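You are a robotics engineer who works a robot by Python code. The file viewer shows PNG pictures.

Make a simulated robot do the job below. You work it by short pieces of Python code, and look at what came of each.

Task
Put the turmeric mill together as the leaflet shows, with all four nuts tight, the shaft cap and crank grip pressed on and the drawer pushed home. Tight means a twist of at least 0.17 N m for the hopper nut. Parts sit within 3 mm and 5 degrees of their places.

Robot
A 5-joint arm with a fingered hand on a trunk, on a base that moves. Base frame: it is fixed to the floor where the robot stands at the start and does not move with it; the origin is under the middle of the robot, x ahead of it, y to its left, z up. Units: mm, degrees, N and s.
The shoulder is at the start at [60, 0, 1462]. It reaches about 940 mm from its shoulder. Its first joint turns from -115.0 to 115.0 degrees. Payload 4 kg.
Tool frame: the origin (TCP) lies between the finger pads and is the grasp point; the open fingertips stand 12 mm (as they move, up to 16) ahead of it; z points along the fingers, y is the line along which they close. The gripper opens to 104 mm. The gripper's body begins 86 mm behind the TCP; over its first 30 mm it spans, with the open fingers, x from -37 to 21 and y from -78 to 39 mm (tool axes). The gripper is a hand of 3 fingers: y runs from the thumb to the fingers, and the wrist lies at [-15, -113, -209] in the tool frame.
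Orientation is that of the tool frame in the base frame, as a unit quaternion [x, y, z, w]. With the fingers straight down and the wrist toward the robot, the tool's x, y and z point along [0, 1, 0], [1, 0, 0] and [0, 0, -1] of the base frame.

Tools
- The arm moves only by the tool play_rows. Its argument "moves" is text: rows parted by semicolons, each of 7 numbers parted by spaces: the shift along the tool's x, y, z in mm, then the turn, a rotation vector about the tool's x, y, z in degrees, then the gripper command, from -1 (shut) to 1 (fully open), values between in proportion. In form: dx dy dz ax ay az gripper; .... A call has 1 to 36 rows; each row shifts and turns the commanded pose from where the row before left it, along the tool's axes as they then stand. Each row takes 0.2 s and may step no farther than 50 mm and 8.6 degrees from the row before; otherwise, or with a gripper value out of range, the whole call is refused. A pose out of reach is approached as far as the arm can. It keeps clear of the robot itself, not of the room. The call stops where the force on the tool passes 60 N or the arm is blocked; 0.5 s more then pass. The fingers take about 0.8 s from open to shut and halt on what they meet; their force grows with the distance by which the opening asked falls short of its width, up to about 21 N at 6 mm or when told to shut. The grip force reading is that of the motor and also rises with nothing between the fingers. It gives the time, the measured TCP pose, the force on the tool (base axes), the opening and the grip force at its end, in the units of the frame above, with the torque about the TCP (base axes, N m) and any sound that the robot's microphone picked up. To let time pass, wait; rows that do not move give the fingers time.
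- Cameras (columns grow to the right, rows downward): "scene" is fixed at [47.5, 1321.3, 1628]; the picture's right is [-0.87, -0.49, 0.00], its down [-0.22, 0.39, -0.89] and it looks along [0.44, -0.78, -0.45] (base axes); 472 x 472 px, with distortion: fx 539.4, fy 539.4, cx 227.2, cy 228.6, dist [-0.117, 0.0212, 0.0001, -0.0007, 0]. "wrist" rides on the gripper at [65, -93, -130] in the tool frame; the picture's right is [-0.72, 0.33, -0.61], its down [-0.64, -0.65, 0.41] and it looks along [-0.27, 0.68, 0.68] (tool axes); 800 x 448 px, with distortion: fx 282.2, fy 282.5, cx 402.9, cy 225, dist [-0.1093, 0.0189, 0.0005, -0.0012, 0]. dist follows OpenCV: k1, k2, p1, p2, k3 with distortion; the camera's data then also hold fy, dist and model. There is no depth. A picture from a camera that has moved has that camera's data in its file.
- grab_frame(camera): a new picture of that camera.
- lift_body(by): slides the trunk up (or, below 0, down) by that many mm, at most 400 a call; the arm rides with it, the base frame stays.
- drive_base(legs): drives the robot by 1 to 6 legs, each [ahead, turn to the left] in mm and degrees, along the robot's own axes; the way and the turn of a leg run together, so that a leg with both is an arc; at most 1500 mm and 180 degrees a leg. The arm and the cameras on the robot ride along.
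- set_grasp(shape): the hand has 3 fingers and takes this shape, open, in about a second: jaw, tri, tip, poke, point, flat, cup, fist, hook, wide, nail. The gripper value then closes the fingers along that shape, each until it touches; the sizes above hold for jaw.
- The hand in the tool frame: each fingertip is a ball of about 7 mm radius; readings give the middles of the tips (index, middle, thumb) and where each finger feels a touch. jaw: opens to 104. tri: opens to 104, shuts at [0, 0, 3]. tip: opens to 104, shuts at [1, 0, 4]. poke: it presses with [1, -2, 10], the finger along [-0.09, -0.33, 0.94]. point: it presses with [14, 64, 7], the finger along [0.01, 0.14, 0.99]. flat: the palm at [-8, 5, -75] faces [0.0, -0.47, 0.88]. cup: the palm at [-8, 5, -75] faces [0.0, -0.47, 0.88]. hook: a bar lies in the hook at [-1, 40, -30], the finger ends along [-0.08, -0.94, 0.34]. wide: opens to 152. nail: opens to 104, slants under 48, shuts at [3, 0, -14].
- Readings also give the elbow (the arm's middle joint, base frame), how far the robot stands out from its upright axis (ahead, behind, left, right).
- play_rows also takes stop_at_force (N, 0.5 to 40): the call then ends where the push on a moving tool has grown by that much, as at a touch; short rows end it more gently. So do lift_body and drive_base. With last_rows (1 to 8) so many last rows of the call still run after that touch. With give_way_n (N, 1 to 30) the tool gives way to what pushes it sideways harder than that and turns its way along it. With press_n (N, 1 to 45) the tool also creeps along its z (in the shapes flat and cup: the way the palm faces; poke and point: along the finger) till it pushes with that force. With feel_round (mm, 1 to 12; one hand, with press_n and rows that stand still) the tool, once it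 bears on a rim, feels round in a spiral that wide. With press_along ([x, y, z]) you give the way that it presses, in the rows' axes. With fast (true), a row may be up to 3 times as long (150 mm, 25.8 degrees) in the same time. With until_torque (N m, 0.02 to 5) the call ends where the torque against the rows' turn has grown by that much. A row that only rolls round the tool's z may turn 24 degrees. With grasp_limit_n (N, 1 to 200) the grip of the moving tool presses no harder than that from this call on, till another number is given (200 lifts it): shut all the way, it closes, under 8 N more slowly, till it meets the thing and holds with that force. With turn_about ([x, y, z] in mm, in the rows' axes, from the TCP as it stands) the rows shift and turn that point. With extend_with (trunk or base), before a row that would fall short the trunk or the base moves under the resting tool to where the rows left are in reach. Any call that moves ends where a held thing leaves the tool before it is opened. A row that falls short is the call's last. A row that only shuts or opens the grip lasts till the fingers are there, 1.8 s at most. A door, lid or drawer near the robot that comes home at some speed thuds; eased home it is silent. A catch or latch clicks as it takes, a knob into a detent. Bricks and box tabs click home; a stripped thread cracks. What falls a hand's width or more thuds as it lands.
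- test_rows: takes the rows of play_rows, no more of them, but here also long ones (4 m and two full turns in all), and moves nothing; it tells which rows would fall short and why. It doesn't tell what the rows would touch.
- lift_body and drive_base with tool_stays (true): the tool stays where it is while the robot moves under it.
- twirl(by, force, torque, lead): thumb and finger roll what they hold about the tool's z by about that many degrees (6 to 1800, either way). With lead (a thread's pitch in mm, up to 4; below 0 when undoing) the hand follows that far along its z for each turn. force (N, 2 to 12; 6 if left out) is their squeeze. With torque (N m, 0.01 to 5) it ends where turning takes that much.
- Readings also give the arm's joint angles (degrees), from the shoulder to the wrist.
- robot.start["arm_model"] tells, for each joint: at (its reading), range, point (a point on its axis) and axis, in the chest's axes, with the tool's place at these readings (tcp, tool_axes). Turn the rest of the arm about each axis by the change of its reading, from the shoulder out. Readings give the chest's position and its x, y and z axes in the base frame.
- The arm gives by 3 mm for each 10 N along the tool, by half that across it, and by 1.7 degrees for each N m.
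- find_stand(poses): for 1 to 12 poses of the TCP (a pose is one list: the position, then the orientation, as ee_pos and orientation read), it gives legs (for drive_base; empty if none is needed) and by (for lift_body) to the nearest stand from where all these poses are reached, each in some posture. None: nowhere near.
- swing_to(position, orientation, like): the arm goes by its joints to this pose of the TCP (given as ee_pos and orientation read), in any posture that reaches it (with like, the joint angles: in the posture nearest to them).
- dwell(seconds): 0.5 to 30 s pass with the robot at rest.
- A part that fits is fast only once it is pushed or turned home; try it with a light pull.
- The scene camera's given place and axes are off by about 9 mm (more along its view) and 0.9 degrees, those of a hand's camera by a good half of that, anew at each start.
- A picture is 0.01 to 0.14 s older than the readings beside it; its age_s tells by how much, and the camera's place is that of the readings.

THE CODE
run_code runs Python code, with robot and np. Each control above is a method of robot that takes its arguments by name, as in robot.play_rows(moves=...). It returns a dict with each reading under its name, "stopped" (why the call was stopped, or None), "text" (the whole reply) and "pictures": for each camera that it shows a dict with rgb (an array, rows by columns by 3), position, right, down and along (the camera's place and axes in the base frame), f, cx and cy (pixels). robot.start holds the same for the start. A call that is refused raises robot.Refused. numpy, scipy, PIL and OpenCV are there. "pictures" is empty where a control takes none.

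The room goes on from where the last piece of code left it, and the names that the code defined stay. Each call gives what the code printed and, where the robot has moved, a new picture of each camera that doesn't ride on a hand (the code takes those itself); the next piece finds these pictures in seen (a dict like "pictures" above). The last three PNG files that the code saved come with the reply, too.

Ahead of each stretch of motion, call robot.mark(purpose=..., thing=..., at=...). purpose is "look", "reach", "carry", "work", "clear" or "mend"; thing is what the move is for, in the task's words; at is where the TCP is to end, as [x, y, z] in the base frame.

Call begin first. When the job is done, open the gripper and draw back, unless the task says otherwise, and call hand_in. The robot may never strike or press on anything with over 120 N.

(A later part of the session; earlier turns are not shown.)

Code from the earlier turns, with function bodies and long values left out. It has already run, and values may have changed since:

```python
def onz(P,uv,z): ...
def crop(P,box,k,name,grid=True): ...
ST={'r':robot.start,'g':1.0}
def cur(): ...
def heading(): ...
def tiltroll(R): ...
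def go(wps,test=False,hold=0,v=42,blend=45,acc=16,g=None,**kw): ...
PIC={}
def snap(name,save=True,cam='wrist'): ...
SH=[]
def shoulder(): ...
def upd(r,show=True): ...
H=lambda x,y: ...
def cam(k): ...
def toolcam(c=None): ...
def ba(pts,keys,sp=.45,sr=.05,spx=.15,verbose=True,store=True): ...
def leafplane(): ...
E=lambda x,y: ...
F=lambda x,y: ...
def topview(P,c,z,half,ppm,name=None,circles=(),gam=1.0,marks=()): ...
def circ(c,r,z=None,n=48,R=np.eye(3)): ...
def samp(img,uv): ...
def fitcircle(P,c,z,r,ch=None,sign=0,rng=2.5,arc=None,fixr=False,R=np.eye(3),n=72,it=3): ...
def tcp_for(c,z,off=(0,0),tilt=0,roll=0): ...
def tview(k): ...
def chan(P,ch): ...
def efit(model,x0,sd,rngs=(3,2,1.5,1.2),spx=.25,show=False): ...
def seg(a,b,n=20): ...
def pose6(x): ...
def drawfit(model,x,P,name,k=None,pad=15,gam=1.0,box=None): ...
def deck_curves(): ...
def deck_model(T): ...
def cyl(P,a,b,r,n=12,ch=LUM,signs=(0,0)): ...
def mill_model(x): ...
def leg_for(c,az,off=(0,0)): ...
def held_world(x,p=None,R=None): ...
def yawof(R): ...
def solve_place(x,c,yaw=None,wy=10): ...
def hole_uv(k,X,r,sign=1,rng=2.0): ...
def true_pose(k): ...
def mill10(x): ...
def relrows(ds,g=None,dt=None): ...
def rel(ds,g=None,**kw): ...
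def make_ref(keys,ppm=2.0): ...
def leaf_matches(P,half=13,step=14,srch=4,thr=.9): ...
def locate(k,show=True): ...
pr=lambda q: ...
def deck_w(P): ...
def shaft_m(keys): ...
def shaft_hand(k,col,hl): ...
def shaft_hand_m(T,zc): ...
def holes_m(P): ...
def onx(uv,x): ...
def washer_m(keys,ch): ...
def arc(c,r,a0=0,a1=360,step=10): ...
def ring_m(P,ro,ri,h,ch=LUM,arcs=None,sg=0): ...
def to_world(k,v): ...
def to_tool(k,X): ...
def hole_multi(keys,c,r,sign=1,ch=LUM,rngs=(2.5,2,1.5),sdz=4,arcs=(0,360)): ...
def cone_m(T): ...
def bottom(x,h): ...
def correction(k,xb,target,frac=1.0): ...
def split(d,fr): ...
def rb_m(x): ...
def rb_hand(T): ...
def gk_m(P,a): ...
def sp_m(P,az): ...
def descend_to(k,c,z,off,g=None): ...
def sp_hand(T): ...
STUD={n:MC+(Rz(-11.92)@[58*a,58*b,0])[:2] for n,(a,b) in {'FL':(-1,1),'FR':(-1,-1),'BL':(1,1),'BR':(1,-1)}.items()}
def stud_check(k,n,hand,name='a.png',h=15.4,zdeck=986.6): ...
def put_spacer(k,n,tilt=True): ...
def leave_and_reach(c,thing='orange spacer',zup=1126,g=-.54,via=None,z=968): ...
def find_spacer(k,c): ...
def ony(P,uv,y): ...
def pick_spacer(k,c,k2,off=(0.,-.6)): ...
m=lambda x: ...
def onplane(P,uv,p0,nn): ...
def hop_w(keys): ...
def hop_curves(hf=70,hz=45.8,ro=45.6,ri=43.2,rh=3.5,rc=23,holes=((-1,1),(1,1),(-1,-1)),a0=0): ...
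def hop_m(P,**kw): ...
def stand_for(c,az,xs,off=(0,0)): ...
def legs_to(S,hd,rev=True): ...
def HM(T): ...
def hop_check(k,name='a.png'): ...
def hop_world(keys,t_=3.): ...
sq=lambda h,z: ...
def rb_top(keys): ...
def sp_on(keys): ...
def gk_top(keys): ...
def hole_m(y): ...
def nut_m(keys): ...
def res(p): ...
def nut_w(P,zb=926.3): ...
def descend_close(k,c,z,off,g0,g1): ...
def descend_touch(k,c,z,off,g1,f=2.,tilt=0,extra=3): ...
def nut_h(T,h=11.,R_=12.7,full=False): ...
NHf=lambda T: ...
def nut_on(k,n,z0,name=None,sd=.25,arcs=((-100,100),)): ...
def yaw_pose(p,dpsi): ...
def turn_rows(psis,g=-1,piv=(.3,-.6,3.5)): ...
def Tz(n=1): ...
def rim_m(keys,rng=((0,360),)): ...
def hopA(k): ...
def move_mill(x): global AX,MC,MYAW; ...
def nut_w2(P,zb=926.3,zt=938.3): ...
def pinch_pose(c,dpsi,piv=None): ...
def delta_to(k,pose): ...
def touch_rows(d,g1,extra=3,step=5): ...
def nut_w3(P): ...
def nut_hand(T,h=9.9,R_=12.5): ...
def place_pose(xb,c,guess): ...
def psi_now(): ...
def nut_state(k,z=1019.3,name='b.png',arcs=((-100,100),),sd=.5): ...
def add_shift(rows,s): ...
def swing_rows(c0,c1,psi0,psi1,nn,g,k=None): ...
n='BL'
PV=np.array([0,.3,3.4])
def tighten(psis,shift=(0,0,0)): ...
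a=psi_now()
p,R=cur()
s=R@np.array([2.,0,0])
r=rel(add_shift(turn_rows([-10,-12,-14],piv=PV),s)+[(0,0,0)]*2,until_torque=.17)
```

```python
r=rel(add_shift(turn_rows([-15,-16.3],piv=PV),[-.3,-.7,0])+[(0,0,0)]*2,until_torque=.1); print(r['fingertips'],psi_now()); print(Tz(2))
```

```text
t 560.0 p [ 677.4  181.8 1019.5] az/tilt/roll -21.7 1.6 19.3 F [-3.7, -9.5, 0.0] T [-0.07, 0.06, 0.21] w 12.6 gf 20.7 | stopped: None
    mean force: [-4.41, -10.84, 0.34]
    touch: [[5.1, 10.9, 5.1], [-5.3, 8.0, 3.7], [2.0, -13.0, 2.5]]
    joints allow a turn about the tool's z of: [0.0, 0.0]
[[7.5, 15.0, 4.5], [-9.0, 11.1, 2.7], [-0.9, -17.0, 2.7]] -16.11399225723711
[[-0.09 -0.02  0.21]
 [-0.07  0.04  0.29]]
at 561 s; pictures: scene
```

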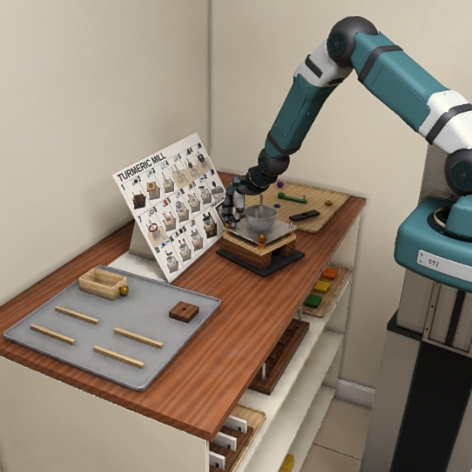

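```python
robot.mark(purpose='clear',thing='nut',at=[*STUD[n],1075])
r=rel([(0,0,0,0,0,-.33),(0,0,1,0,0,-.33)],grasp_limit_n=7)
e,x=nut_state('w132')
```

```text
t 563.0 p [ 678.9  181.9 1021.9] az/tilt/roll -21.7 1.6 19.3 F [-0.4, 0.4, 0.0] T [0.0, 0.0, 0.0] w 35.9 gf 0.1 | stopped: None
    joints allow a turn about the tool's z of: [0.0, 0.0]
leaflet 264 med 0.05 d [0.07, -0.21, -0.48, -0.01, 0.01, -0.07] TCP [ 678.74  182.08 1021.38]
nut [678.69 182.88  12.41] pinch->nut world [-0.72  0.42 -2.25] tool [-0.56 -0.83  2.18] psi -16.2
at 563 s; pictures: scene, b.png
```

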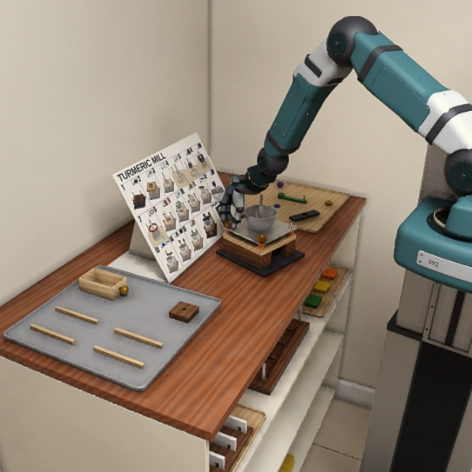

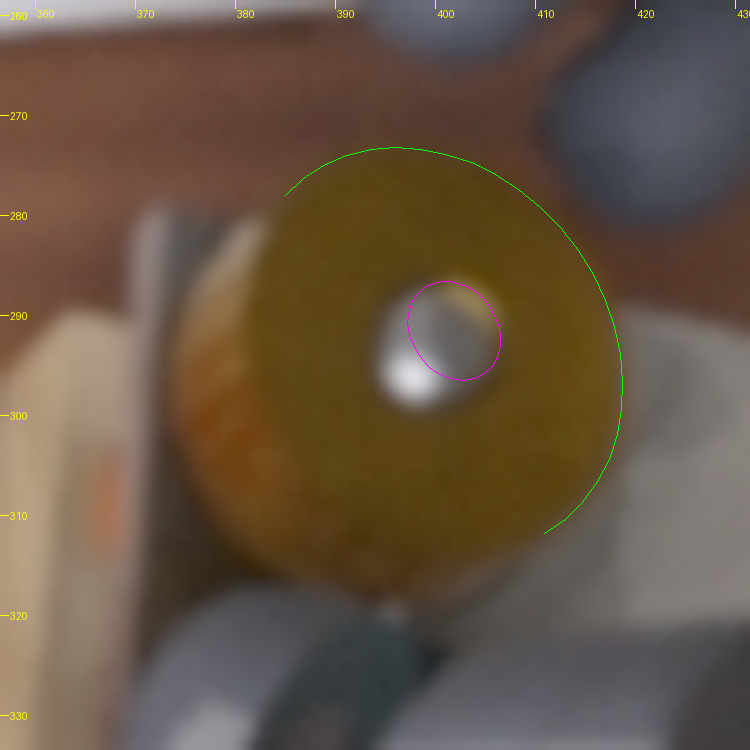

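```python
p,R=cur(); t0,r0=tiltroll(R)
r=go([(p[0]+1,p[1]+3,1060,t0*.6,r0*.6,-.33),(p[0]+2,p[1]+5,1120,0,0,-.33)],v=40,acc=12,blend=10)
robot.mark(purpose='reach',thing='nut',at=[557,-276,938])
r=upd(robot.drive_base(legs=[[-73,0],[0,-30]])); SH.clear(); print(r['robot x, y, heading'], shoulder(), heading())
PV=np.array([.6,-.6,3.5]); v=pinch_pose([557,-275.8,972],0,PV)
r=go([(v[0]-8,v[1]+22,1030,0,0,.6),(*v,1)],v=44,acc=12,blend=25)
r=upd(robot.set_grasp(shape='tip')); ST['g']=1
snap('w133'); locate('w133')
Pw=cam('w133'); x=efit(nut_w3(Pw),[557,-275.8,939,12.5,9.9],[3,3,.1,.15,.5],rngs=(4,3,2,1.5),show=True); N4=x
drawfit(nut_w3(Pw),x,PIC['w133'],'a.png',pad=25,gam=.7)
```

```text
t 564.8 p [ 679.1  188.  1119.2] az/tilt/roll -20.3 0.4 0.3 F [0.5, -0.8, 0.3] T [-0.01, 0.01, -0.03] w 36.0 gf 0.1 | stopped: None
    joints allow a turn about the tool's z of: [0.0, 0.0]
t 567.4 p [ 522.6 -162.5 1119.3] az/tilt/roll -50.2 0.4 0.3 F [0.1, -0.8, 0.4] T [0.0, -0.02, 0.0] w 36.0 gf 0.1 | stopped: None
[79.1, 257.7, 55.0] [ 112.85  307.41 1342.86] 55.00516347672253
t 569.6 p [ 556.8 -277.9  975.7] az/tilt/roll -54.2 -0.3 -0.1 F [0.4, 0.4, -0.2] T [-0.03, -0.01, 0.0] w 100.5 gf 0.0 | stopped: None
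    joints allow a turn about the tool's z of: [0.0, 0.0]
t 570.5 p [ 556.6 -277.7  976. ] az/tilt/roll -53.9 -0.3 -0.1 F [-0.4, 0.7, 0.0] T [-0.04, 0.0, -0.05] w 100.8 gf 0.0 | stopped: None
leaflet not seen
fit [556.06, -277.44, 938.99, 12.3, 9.57] sd [0.05, 0.11, 0.1, 0.05, 0.26] med 0.13 n 44/46
at 570 s; pictures: scene, w133.png, a.png
```

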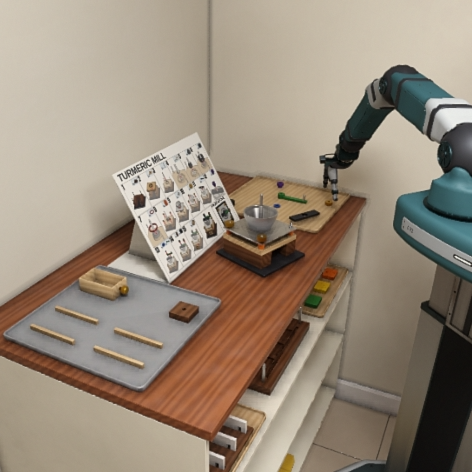

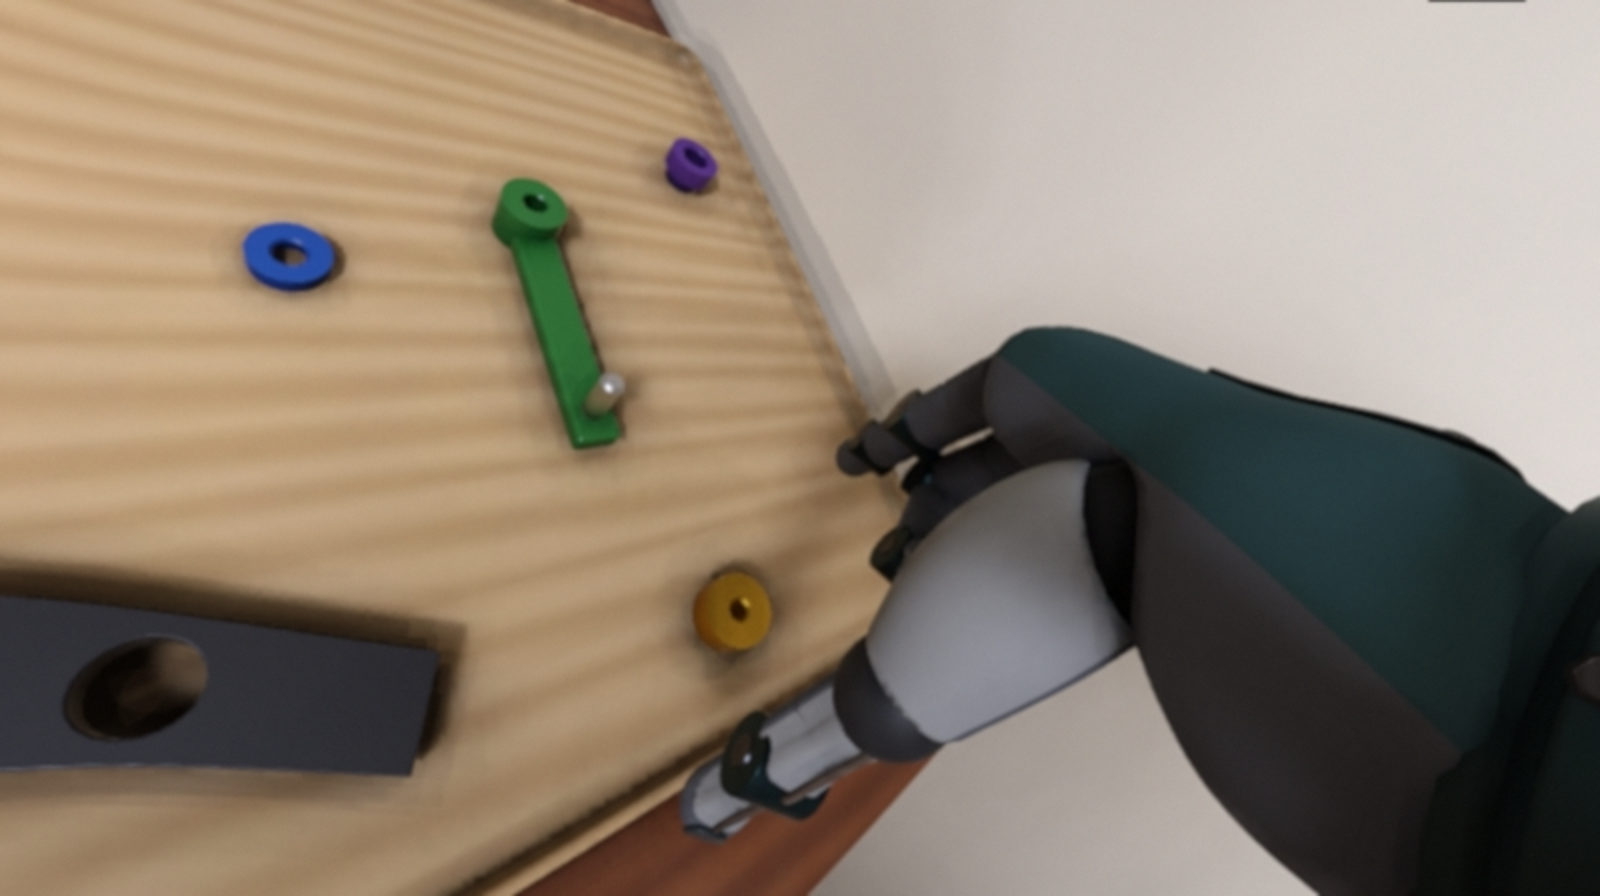

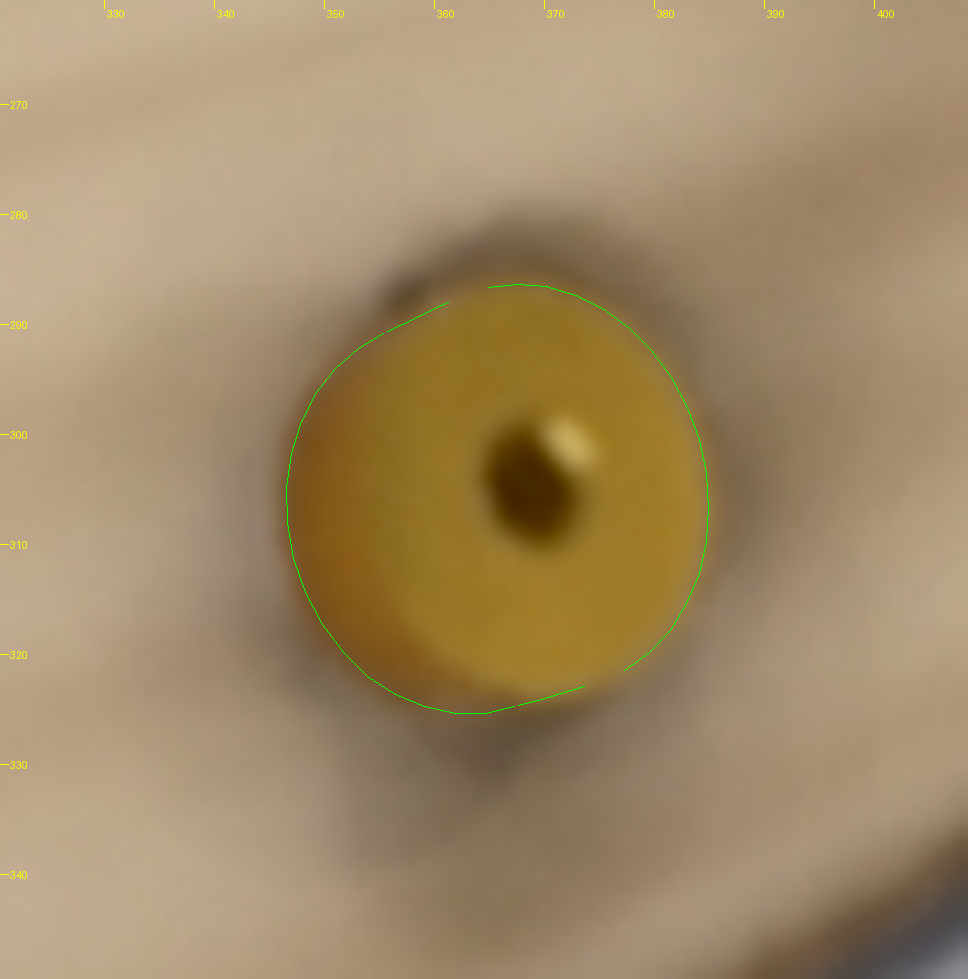

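```python
print([to_tool('w133',onz(Pw,H(*uv),934)).round() for uv in [(680,775),(800,700),(560,850)]])
P_=pinch_pose([N4[0],N4[1],935.6],0,PV); d=delta_to('w133',P_); print(d)
r=rel(touch_rows(d,-.37,extra=0),stop_at_force=1.8); print(r['fingertips'])
snap('w134'); Pw=cam('w134'); x=efit(nut_w3(Pw),[N4[0],N4[1],939,12.4,9.9],[3,3,.1,.15,.5],rngs=(4,3,2,1.5),show=True)
p,R=true_pose('w134'); e=np.array([x[0],x[1],935.3])-(p+R@PV); print(e,R.T@e)
```

```text
[array([-52.,  -8., -41.]), array([-12., -37., -41.]), array([-82.,  13., -42.])]
[ -0.1   -0.69 -36.09   0.21  -0.07]
t 572.7 p [ 557.4 -278.3  938.8] az/tilt/roll -53.8 0.3 0.1 F [0.2, 0.0, -0.4] T [0.0, 0.0, -0.03] w 33.9 gf 0.2 | stopped: None
    joints allow a turn about the tool's z of: [0.0, 0.0]
[[0.3, 23.8, 3.6], [-9.5, -4.6, -47.0], [-0.6, -24.6, 3.1]]
fit [556.85, -277.3, 939.0, 12.5, 9.64] sd [0.05, 0.13, 0.1, 0.05, 0.21] med 0.25 n 46/46
[-0.61 -0.31  0.26] [-0.68 -0.11 -0.26]
at 573 s; pictures: scene, w134.png
```

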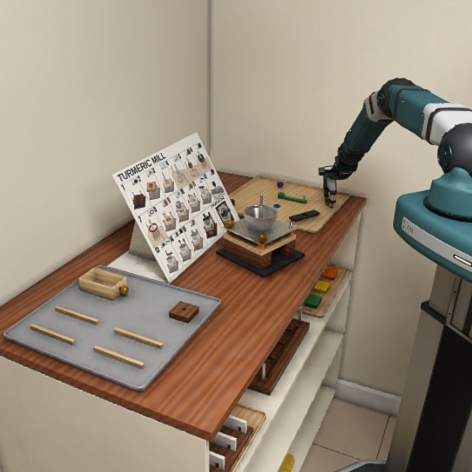

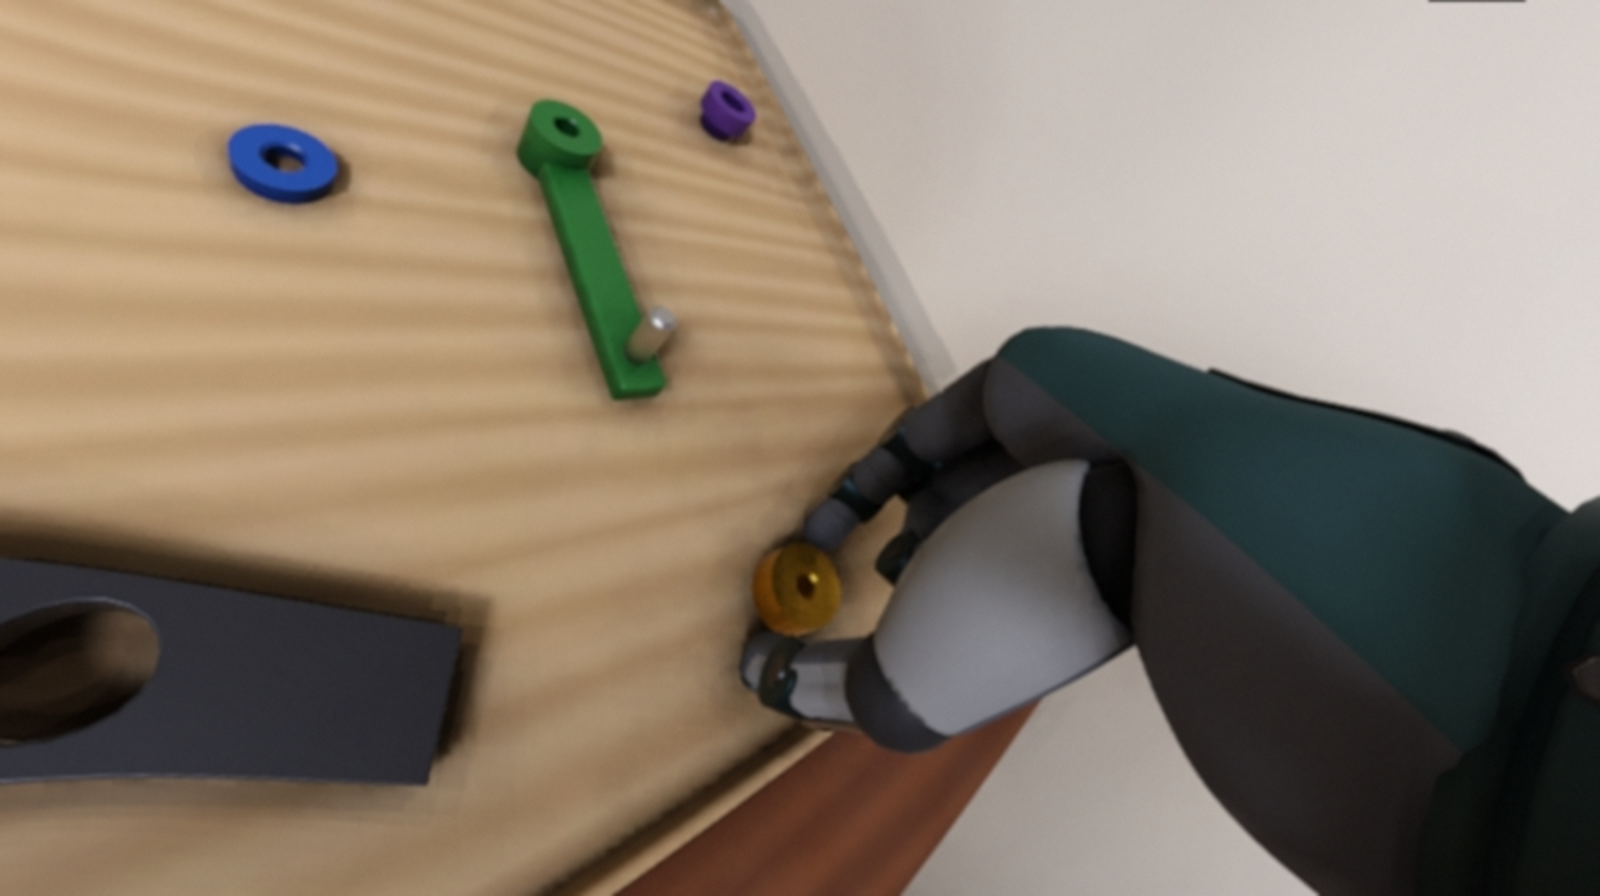

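```python
r=rel([(0,0,0,0,0,-1)]*2,grasp_limit_n=7); assert 'touch' in r['text']
n='FR'; STUD['FR']=np.array([535.6,103.7])
snap('w135',save=False); T=tview('w135'); NH=efit(nut_hand(T),[-.6,0,.4,0,0],[.5,1,.3,1,1],rngs=(3,2,1.5),show=True)
v=place_pose([*bottom(NH,12),0,0],np.array([*STUD[n],1027]),(0,0)); print(v)
robot.mark(purpose='carry',thing='nut',at=[v[0],v[1],1022]); p,_=cur()
r=go([(p[0],p[1],p[2]+45),(535,-90,1050),(v[0]-3,v[1]-22,1068),(v[0],v[1],1055),tuple(v)],v=44,acc=11,blend=20,hold=1)
snap('w136'); locate('w136'); T=tview('w136')
NH=efit(nut_hand(T),NH,[.4,1,.2,3,2],rngs=(3,2,1.5),show=True)
stud_check('w136',n,nut_hand(T)(NH),zdeck=1006.8); print(to_world('w136',bottom(NH,12)),STUD[n])
```

```text
t 574.2 p [ 557.3 -278.2  938.9] az/tilt/roll -53.8 0.3 0.1 F [-0.7, -0.5, -0.3] T [0.05, 0.04, 0.01] w 19.6 gf 7.1 | stopped: None
    mean force: [0.07, 0.03, 0.36]
    touch: [[0.3, 12.2, 3.3], -, [-1.5, -12.6, 2.8]]
    joints allow a turn about the tool's z of: [0.0, 0.0]
fit [-0.31, -0.28, -0.12, -0.14, 0.02] sd [0.17, 0.13, 0.24, 0.37, 0.48] med 0.26 n 60/60
[ 536.02  103.83 1039.12   -0.      0.  ]
t 577.9 p [ 536.5  103.6 1038. ] az/tilt/roll -27.5 -0.2 0.2 F [0.3, 0.1, -0.4] T [0.01, 0.02, -0.06] w 20.6 gf 2.8 | stopped: None
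    touch: [[0.8, 12.1, 3.8], -, [-0.3, -13.8, 2.3]]
    joints allow a turn about the tool's z of: [0.0, 0.0]
leaflet 114 med 0.04 d [-0.91, -0.52, 0.86, -0.07, -0.02, -0.02] TCP [ 535.2   103.48 1039.43]
fit [-0.29, 0.24, -0.21, -2.0, 2.19] sd [0.13, 0.1, 0.18, 0.44, 0.57] med 0.26 n 57/60
[ 534.44  103.71 1027.23] [535.6 103.7]
at 578 s; pictures: scene, w136.png, a.png
```

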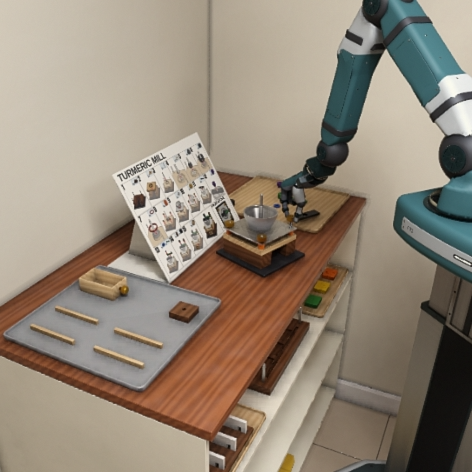

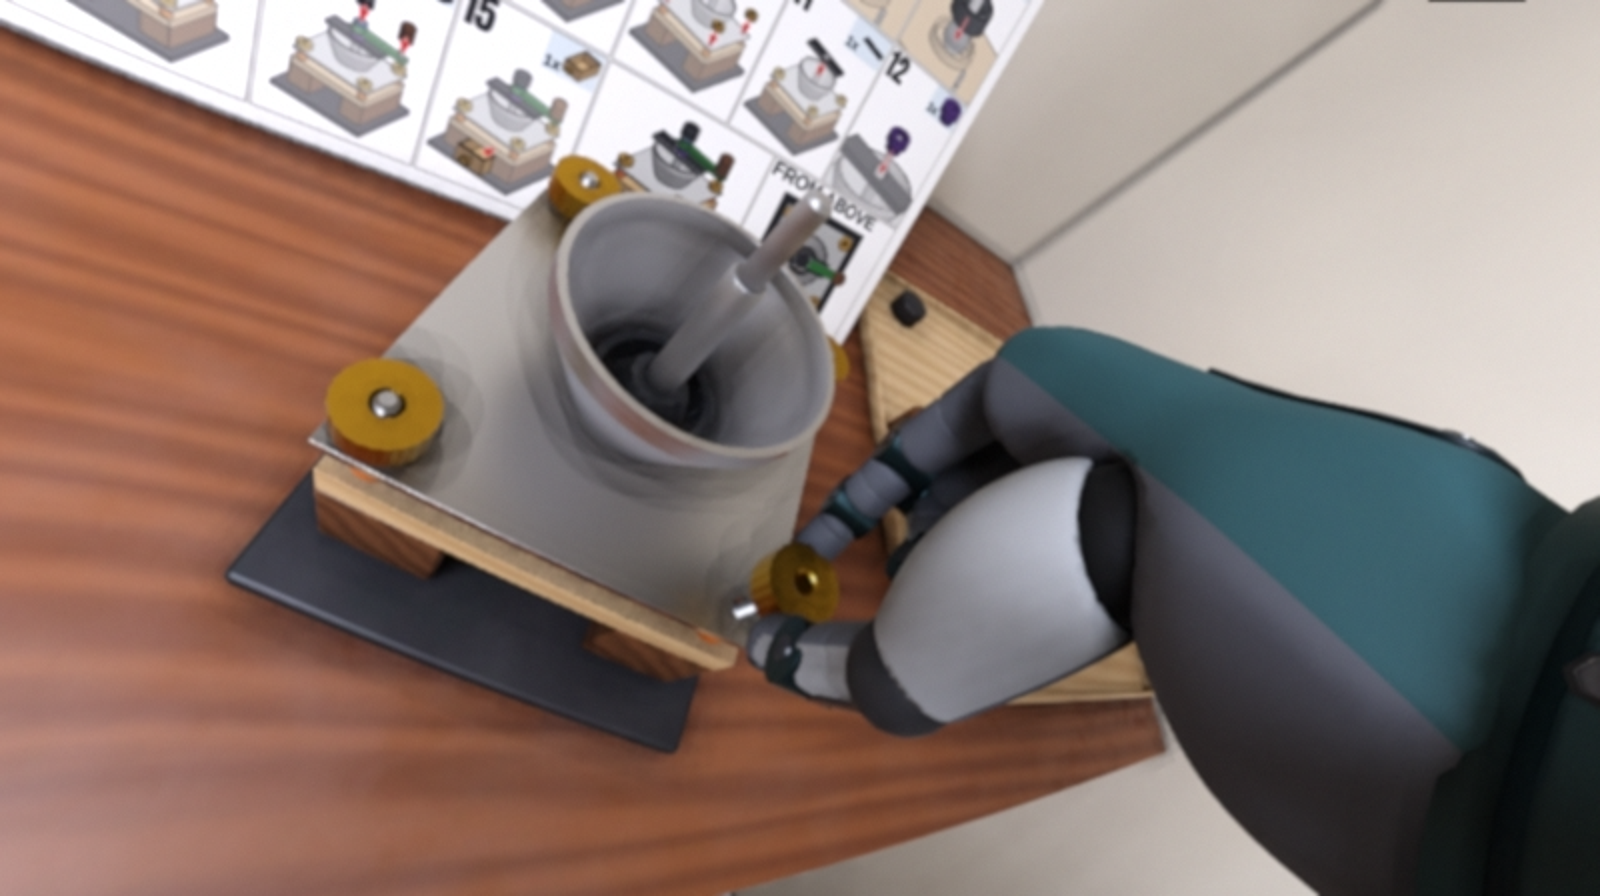

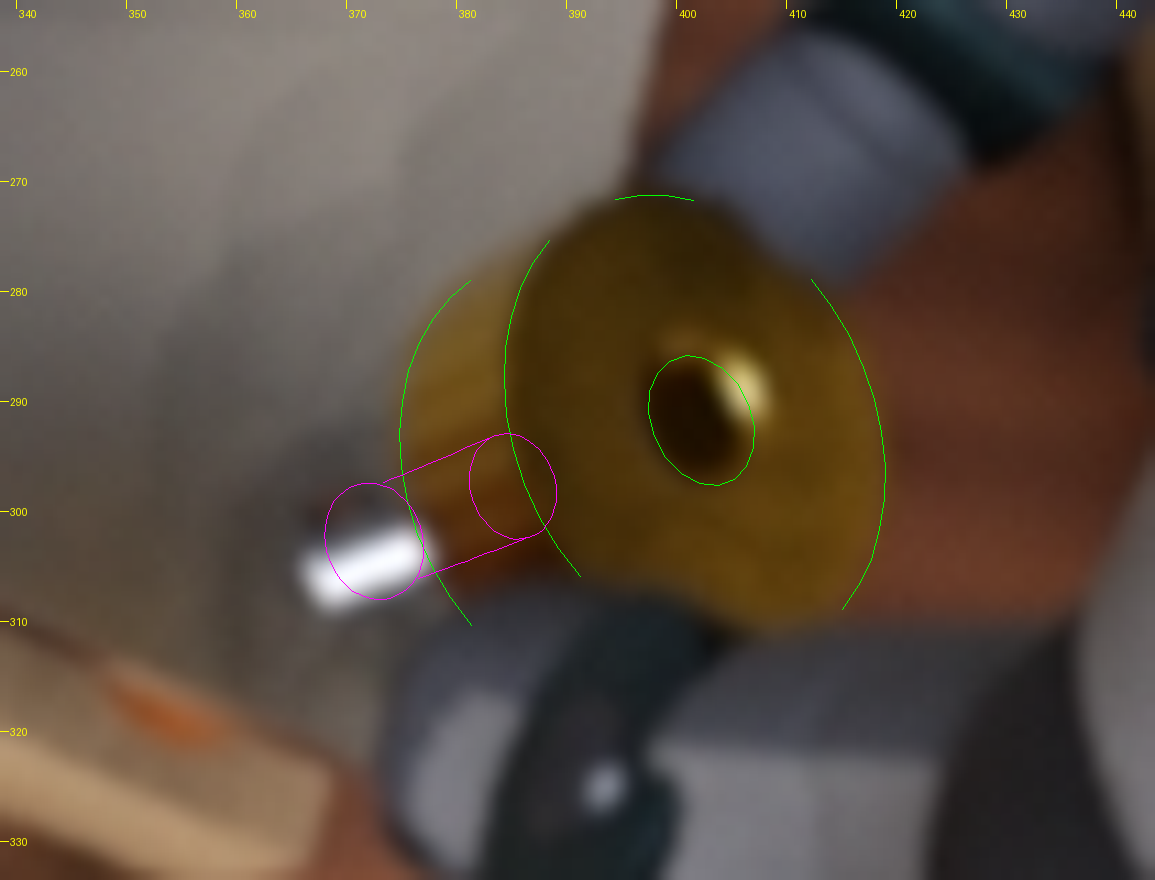

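```python
STUD['FR']=np.array([535.2,103.5])
r=rel([(.3,-.1,-2),(.2,0,-2)]+[(0,0,-1)]*3+[(0,0,-1.5)]*8,stop_at_force=2.2)
PV=np.array([.3,-.6,3.5])
snap('w137',save=False); locate('w137'); T=tview('w137')
NH=efit(nut_hand(T),NH,[.4,1,.3,3,2],rngs=(3,2,1.5),show=True)
stud_check('w137',n,nut_hand(T)(NH),zdeck=1006.8); print(to_world('w137',NH[:3]),STUD[n])
```

```text
t 581.1 p [ 535.4  103.9 1021.7] az/tilt/roll -27.5 -0.2 0.2 F [0.1, -0.7, 0.5] T [0.02, 0.01, 0.0] w 20.8 gf 3.3 | stopped: stopped in row 13: the force on the tool changed by as much as was asked; the commanded pose now lies on the row's line, as far along as the tool got
    touch: [[1.2, 10.4, 4.1], -, [-0.1, -13.4, 2.4]]
    joints allow a turn about the tool's z of: [0.0, 0.0]
    stopped in row 13: the force on the tool changed by as much as was asked; the commanded pose now lies on the row's line, as far along as the tool got
leaflet 76 med 0.03 d [0.31, -0.22, 0.83, 0.02, -0.03, -0.02] TCP [ 535.18  103.61 1022.06]
fit [-0.7, -0.53, -0.09, -0.47, 0.28] sd [0.16, 0.11, 0.23, 0.4, 0.58] med 0.23 n 58/60
[ 534.31  103.46 1021.97] [535.2 103.5]
at 581 s; pictures: scene, a.png
```

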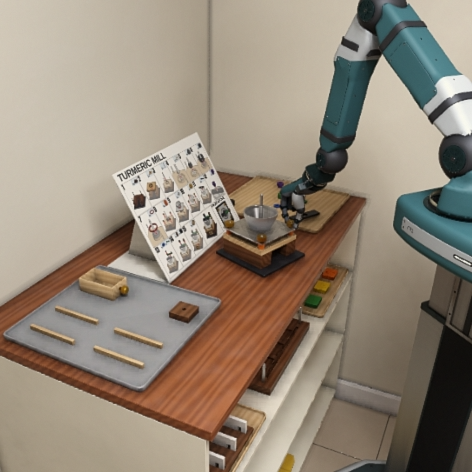

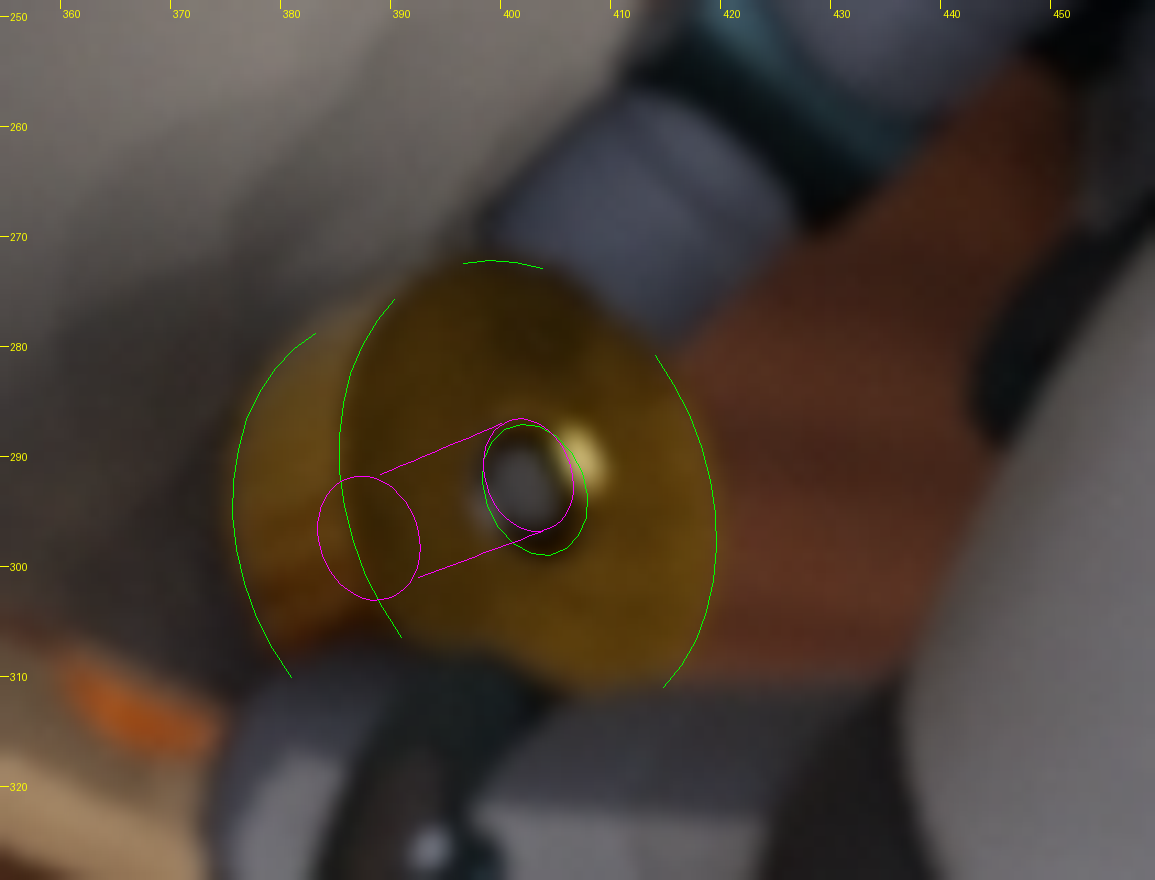

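```python
STUD['FR']=np.array([534.6,103.4])
robot.mark(purpose='work',thing='nut',at=[*STUD[n],1019.3])
r=rel([(-.2,-.3,0)],grasp_limit_n=11)
r=upd(robot.twirl(by=1200,force=11,torque=0.14,lead=1.1)); print(r['text'][-120:]); ST['g']=-.4
e,x=nut_state('w138')
```

```text
t 581.7 p [ 535.3  103.9 1021.9] az/tilt/roll -27.5 -0.2 0.2 F [-0.6, 0.3, 1.6] T [-0.03, 0.0, 0.03] w 18.5 gf 4.9 | stopped: None
    touch: [[0.2, 11.7, 4.0], -, [0.0, -12.8, 3.5]]
    joints allow a turn about the tool's z of: [0.0, 0.0]
t 634.5 p [ 536.6  102.6 1018.5] az/tilt/roll -27.8 -0.2 -0.1 F [2.2, -0.2, 0.4] T [0.03, 0.06, -0.03] w 13.2 gf 10.8 | stopped: the wrist has no room to roll
    mean force: [0.56, -1.35, 3.72]
    touch: [[1.1, 10.3, 4.4], -, [0.2, -13.3, 3.4]]
    fingers rolled: 974.0
    strokes: 24
    stopped: the wrist has no room to roll
-0.8199, 0.5726, -0.0002], [-0.0002, 0.0, 1.0]]
fingers rolled: 974.0
strokes: 24
stopped: the wrist has no room to roll
leaflet 67 med 0.06 d [-0.72, -0.25, 0.65, 0.06, -0.0, -0.05] TCP [ 535.67  102.11 1017.97]
nut [534.2  104.24  12.46] pinch->nut world [-1.07  1.58  1.32] tool [ 0.9  -1.69 -1.32] psi -0.1
at 635 s; pictures: scene, b.png
```

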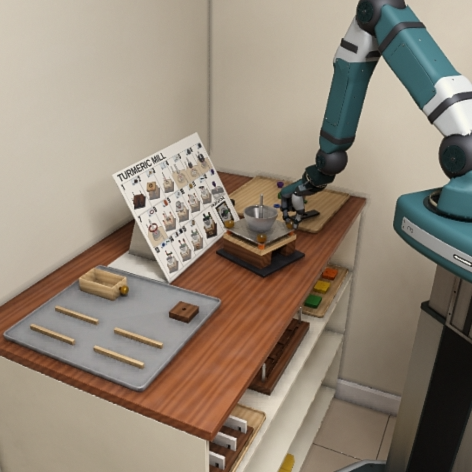

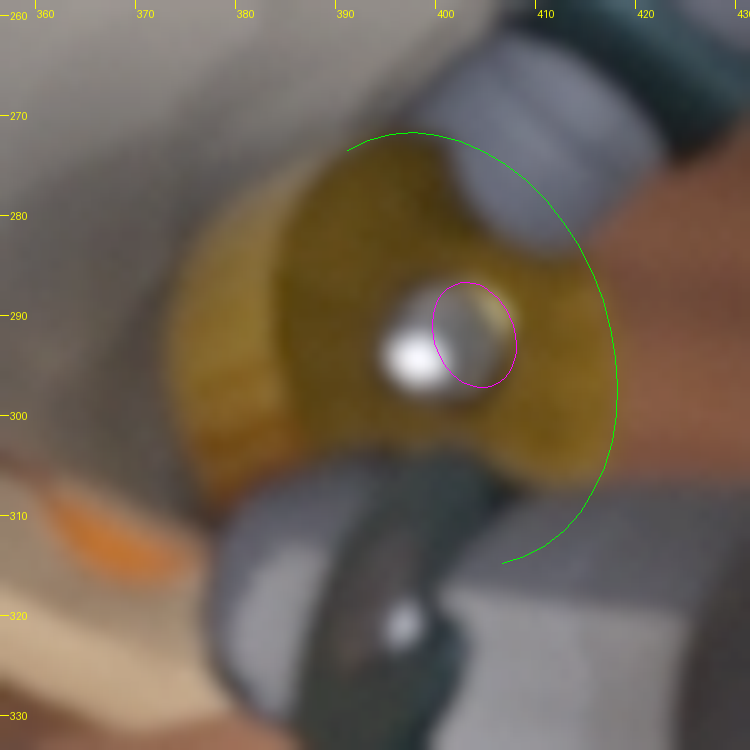

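```python
r=rel([(0,0,.5,0,0,-.36),(0,0,3,0,0,-.36),(-2,-3,13,0,0,-.36),(-3,-4,20,0,0,-.2),(-1,-2,12,0,0,.6)])
r=upd(robot.set_grasp(shape='tri')); ST['g']=1
PV=np.array([0,.3,3.4]); STUD['FR']=np.array([534.6,103.7])
snap('w139',save=False); locate('w139')
v=pinch_pose([*STUD[n],1016.3],2,PV); d=delta_to('w139',v); print(d)
rows=[(*(d[:2]*l),d[2]*f,*(d[3:]*a_),-.36) for l,f,a_ in zip((0,0,.1,.2,.3,.3,.1,0),(.01,.04,.1,.2,.25,.2,.13,.07),(.1,.2,.3,.3,.1,0,0,0))]
r=rel(rows+[(0,0,0,0,0,-.36)],stop_at_force=4)
e,x=nut_state('w140')
```

```text
t 637.2 p [ 530.9   92.6 1067.3] az/tilt/roll -28.9 0.0 -0.0 F [-0.5, 0.6, -0.4] T [0.0, 0.02, 0.03] w 80.4 gf 0.0 | stopped: None
    joints allow a turn about the tool's z of: [0.0, 0.0]
t 638.1 p [ 530.8   92.6 1066.9] az/tilt/roll -28.9 0.0 -0.0 F [-0.8, 0.8, -0.9] T [-0.02, 0.0, 0.03] w 100.3 gf 0.0 | stopped: None
leaflet 146 med 0.04 d [-0.46, 0.2, 0.39, 0.04, 0.05, -0.04] TCP [ 529.87   92.64 1066.79]
[  4.49  11.26 -47.09   0.14  -2.37]
t 640.9 p [ 534.1  104.2 1020.3] az/tilt/roll -27.4 -0.0 -2.2 F [-0.1, -1.1, 0.0] T [0.0, 0.01, -0.01] w 34.3 gf 0.0 | stopped: None
    joints allow a turn about the tool's z of: [0.0, 0.0]
leaflet 72 med 0.04 d [-0.12, -0.31, 0.23, 0.01, 0.01, -0.02] TCP [ 533.98  104.19 1019.71]
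nut [534.68 103.98  12.54] pinch->nut world [ 0.47 -0.01 -0.51] tool [0.2  0.43 0.5 ] psi 1.9
at 641 s; pictures: scene, b.png
```

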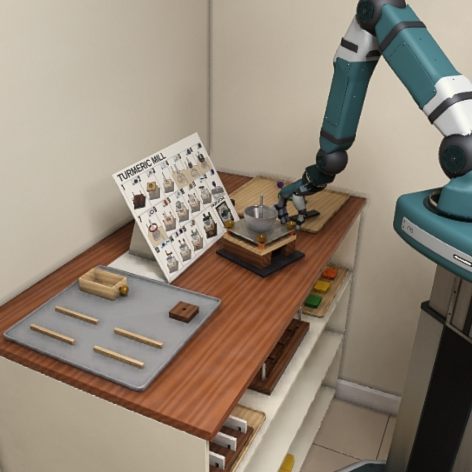

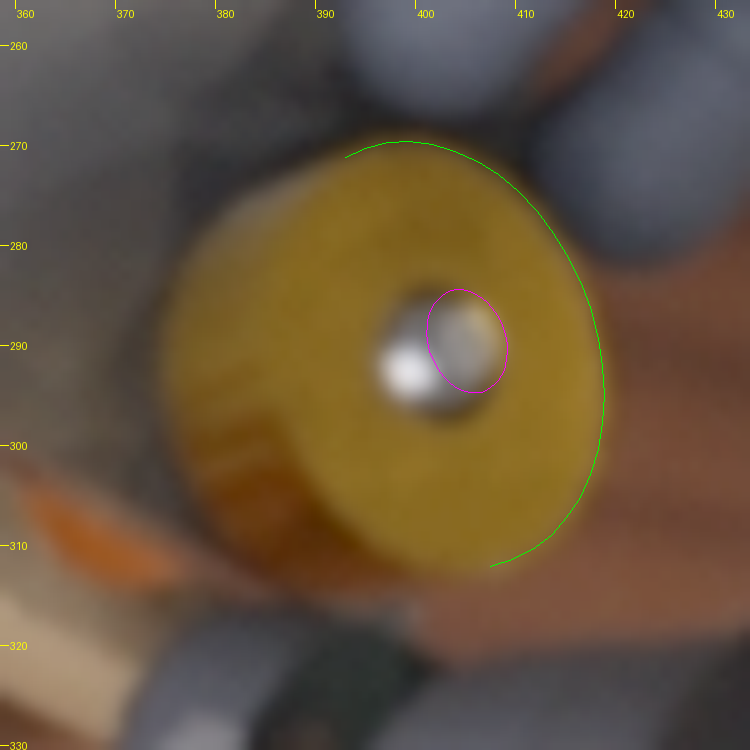

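```python
a=psi_now(); r=tighten([a-2,a-5,a-9,a-13,a-17,a-20],(0,0,0)); print(Tz(1))
e,x=nut_state('w141',arcs=((-80,-45),(75,100)))
```

```text
t 642.4 p [ 534.4  104.2 1020. ] az/tilt/roll -27.3 0.1 -2.1 F [1.5, -0.5, -0.3] T [0.02, -0.04, 0.0] w 18.3 gf 12.3 | stopped: None
    mean force: [0.3, -0.26, 0.1]
    touch: [[5.8, 12.1, 3.9], [-6.4, 10.1, 3.7], [-0.1, -12.2, 2.3]]
    joints allow a turn about the tool's z of: [0.0, 0.0]
t 645.1 p [ 532.9  102.3 1019.7] az/tilt/roll -29.0 1.8 20.7 F [-3.8, -5.5, -0.2] T [-0.07, 0.02, 0.13] w 15.1 gf 20.3 | stopped: None
    mean force: [-4.05, -4.17, -0.04]
    touch: [[7.8, 11.1, 2.9], [-6.2, 9.9, 3.3], [-0.9, -10.8, 1.7]]
    joints allow a turn about the tool's z of: [0.0, 0.0]
[[8.8, 15.2, 4.4], [-9.1, 13.2, 2.7], [-2.9, -16.1, 2.5]] -17.612659724199485
[[-0.04 -0.01  0.14]]
leaflet 100 med 0.04 d [-0.3, 0.01, 0.33, 0.04, 0.0, -0.04] TCP [ 532.73  103.33 1019.74]
nut [534.12 104.71  12.46] pinch->nut world [ 0.64  1.06 -0.62] tool [ 1.03 -0.3   0.88] psi -17.6
at 646 s; pictures: scene, b.png
```

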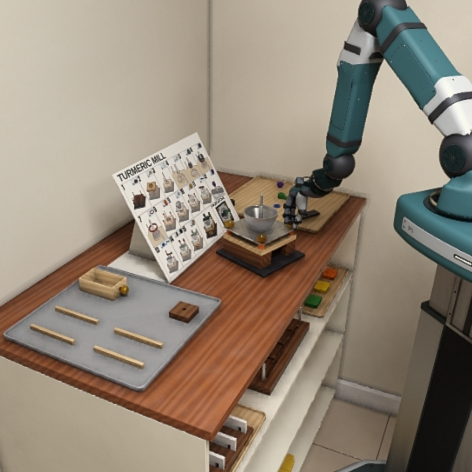

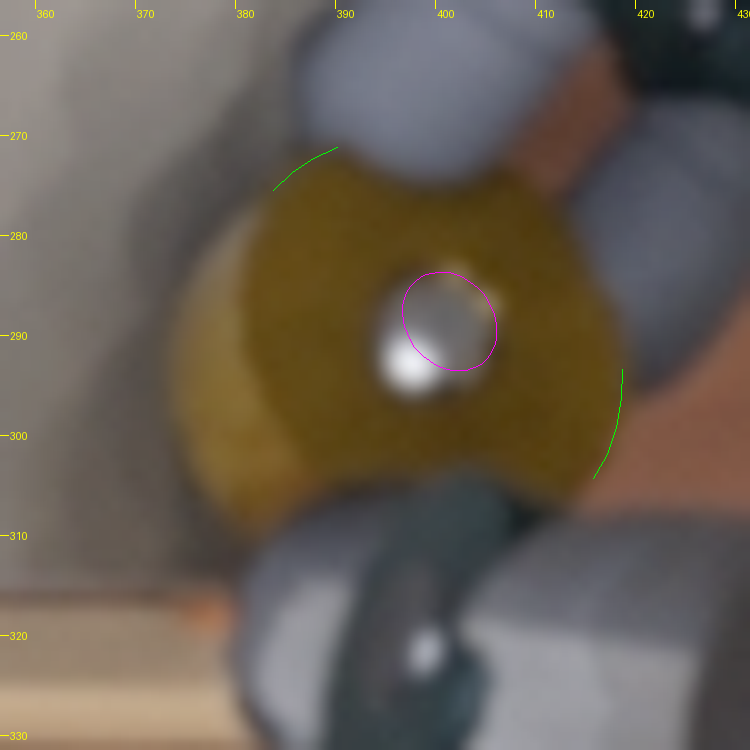

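```python
r=rel(turn_rows([-20,-22.5,-25],piv=PV)+[(0,0,0)]*2,until_torque=.15); print(r['fingertips'],psi_now()); print(Tz(2))
```

```text
t 646.8 p [ 531.5  102.4 1019.3] az/tilt/roll -29.4 3.7 29.6 F [-7.4, -5.7, -0.5] T [-0.12, 0.06, 0.2] w 14.6 gf 20.7 | stopped: None
    mean force: [-7.3, -5.86, 0.37]
    touch: [[7.9, 11.0, 3.3], [-5.9, 8.5, 4.0], [0.0, -12.9, 2.5]]
    joints allow a turn about the tool's z of: [0.0, 0.0]
[[8.8, 15.2, 4.4], [-9.7, 12.2, 2.4], [-2.5, -15.6, 2.4]] -24.772738768465658
[[-0.08  0.01  0.19]
 [-0.08  0.01  0.2 ]]
at 648 s; pictures: scene
```

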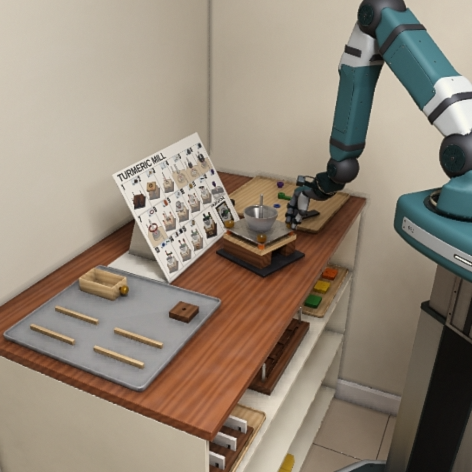

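```python
r=rel(add_shift(turn_rows([-26.4,-28],piv=PV),[-.5,-.35,0])+[(0,0,0)]*2,until_torque=.1); print(r['fingertips'],psi_now()); print(Tz(2))
```

```text
t 648.8 p [ 532.6  101.8 1019.5] az/tilt/roll -29.6 5.1 32.9 F [-6.3, -7.2, 0.8] T [-0.09, 0.05, 0.21] w 15.0 gf 21.2 | stopped: None
    mean force: [-6.46, -7.13, 0.29]
    touch: [[7.0, 11.5, 2.7], [-6.7, 8.9, 3.7], [0.6, -11.4, 2.7]]
    joints allow a turn about the tool's z of: [0.0, 0.0]
[[8.1, 14.8, 3.8], [-9.7, 12.2, 2.4], [0.0, -15.5, 2.5]] -27.555707565523836
[[-0.12  0.05  0.19]
 [-0.06 -0.02  0.2 ]]
at 650 s; pictures: scene
```

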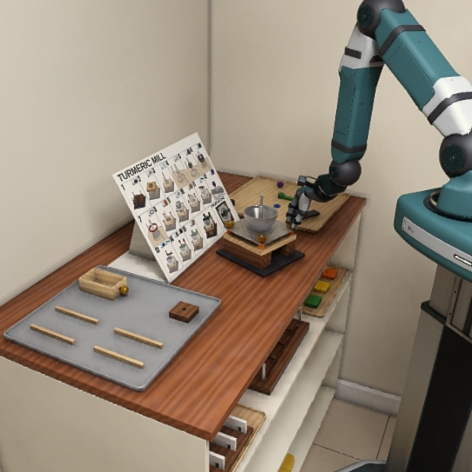

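```python
p,R=cur()
r=rel([(0,0,0,0,0,-.36)]*2+swing_rows(p+R@PV+[.8,.8,0],[534.7,104.6,1016.3],psi_now(),2,8,-.36)+[(0,0,0,0,0,-.36)],grasp_limit_n=12)
e,x=nut_state('w142')
```

```text
t 653.2 p [ 536.   107.2 1019.6] az/tilt/roll -26.8 0.0 -1.8 F [-0.2, -0.7, 0.3] T [0.03, -0.01, -0.02] w 34.9 gf 0.1 | stopped: None
    joints allow a turn about the tool's z of: [0.0, 0.0]
leaflet 72 med 0.04 d [-0.43, -0.75, -0.33, -0.02, 0.03, -0.05] TCP [ 534.95  106.48 1019.01]
nut [534.66 103.74  12.56] pinch->nut world [-0.53 -2.55  0.19] tool [-2.53  0.62 -0.14] psi 1.6
at 653 s; pictures: scene, b.png
```

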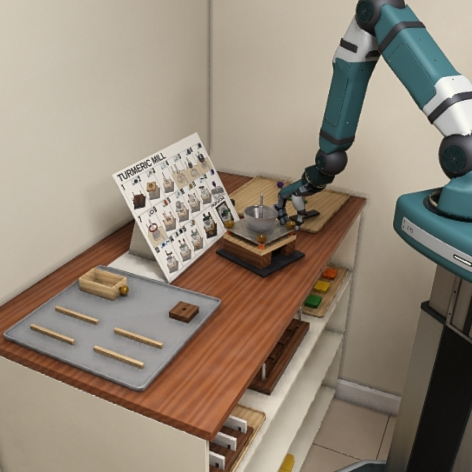

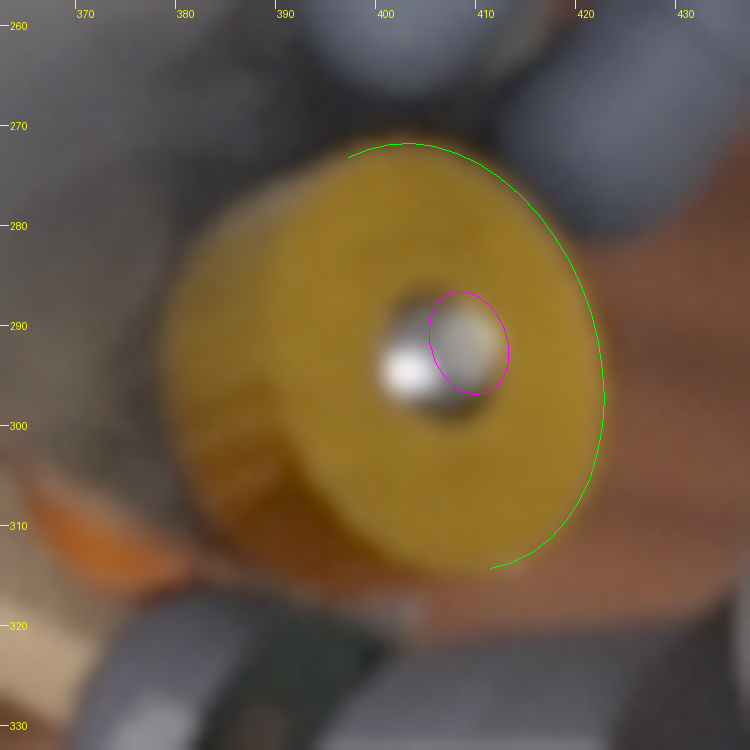

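```python
r=rel([(-.2,-1.3,0,0,0,-.36)])
a=psi_now(); r=tighten([a-2,a-5,a-9,a-13,a-17,a-20],(0,0,0)); print(Tz(2))
```

```text
t 653.9 p [ 536.   104.3 1019.1] az/tilt/roll -27.1 -0.0 -2.0 F [-1.2, 0.8, 0.4] T [-0.04, 0.02, -0.02] w 34.9 gf 0.0 | stopped: None
    joints allow a turn about the tool's z of: [0.0, 0.0]
t 655.2 p [ 536.4  103.8 1018.9] az/tilt/roll -27.1 0.1 -1.9 F [0.3, -1.2, -0.6] T [0.01, -0.05, -0.02] w 18.4 gf 8.5 | stopped: None
    mean force: [0.75, -0.12, 0.28]
    touch: [[6.9, 9.8, 4.4], [-4.8, 10.7, 2.7], [-0.1, -11.9, 2.9]]
    joints allow a turn about the tool's z of: [0.0, 0.0]
t 657.5 p [ 534.6  105.3 1018.9] az/tilt/roll -29.0 1.8 20.9 F [-0.7, 2.7, 0.9] T [-0.03, 0.01, 0.0] w 10.9 gf 15.7 | stopped: None
    mean force: [-0.37, 1.38, 0.15]
    touch: [[9.0, 7.4, 3.5], [-8.5, 10.4, 3.1], [-1.0, -11.1, 1.7]]
    joints allow a turn about the tool's z of: [0.0, 0.0]
[[10.0, 8.8, 4.0], [-9.8, 11.1, 3.6], [-0.8, -13.4, 2.5]] -18.30533444769121
[[-0.01 -0.03  0.06]
 [-0.05  0.    0.03]]
at 658 s; pictures: scene
```

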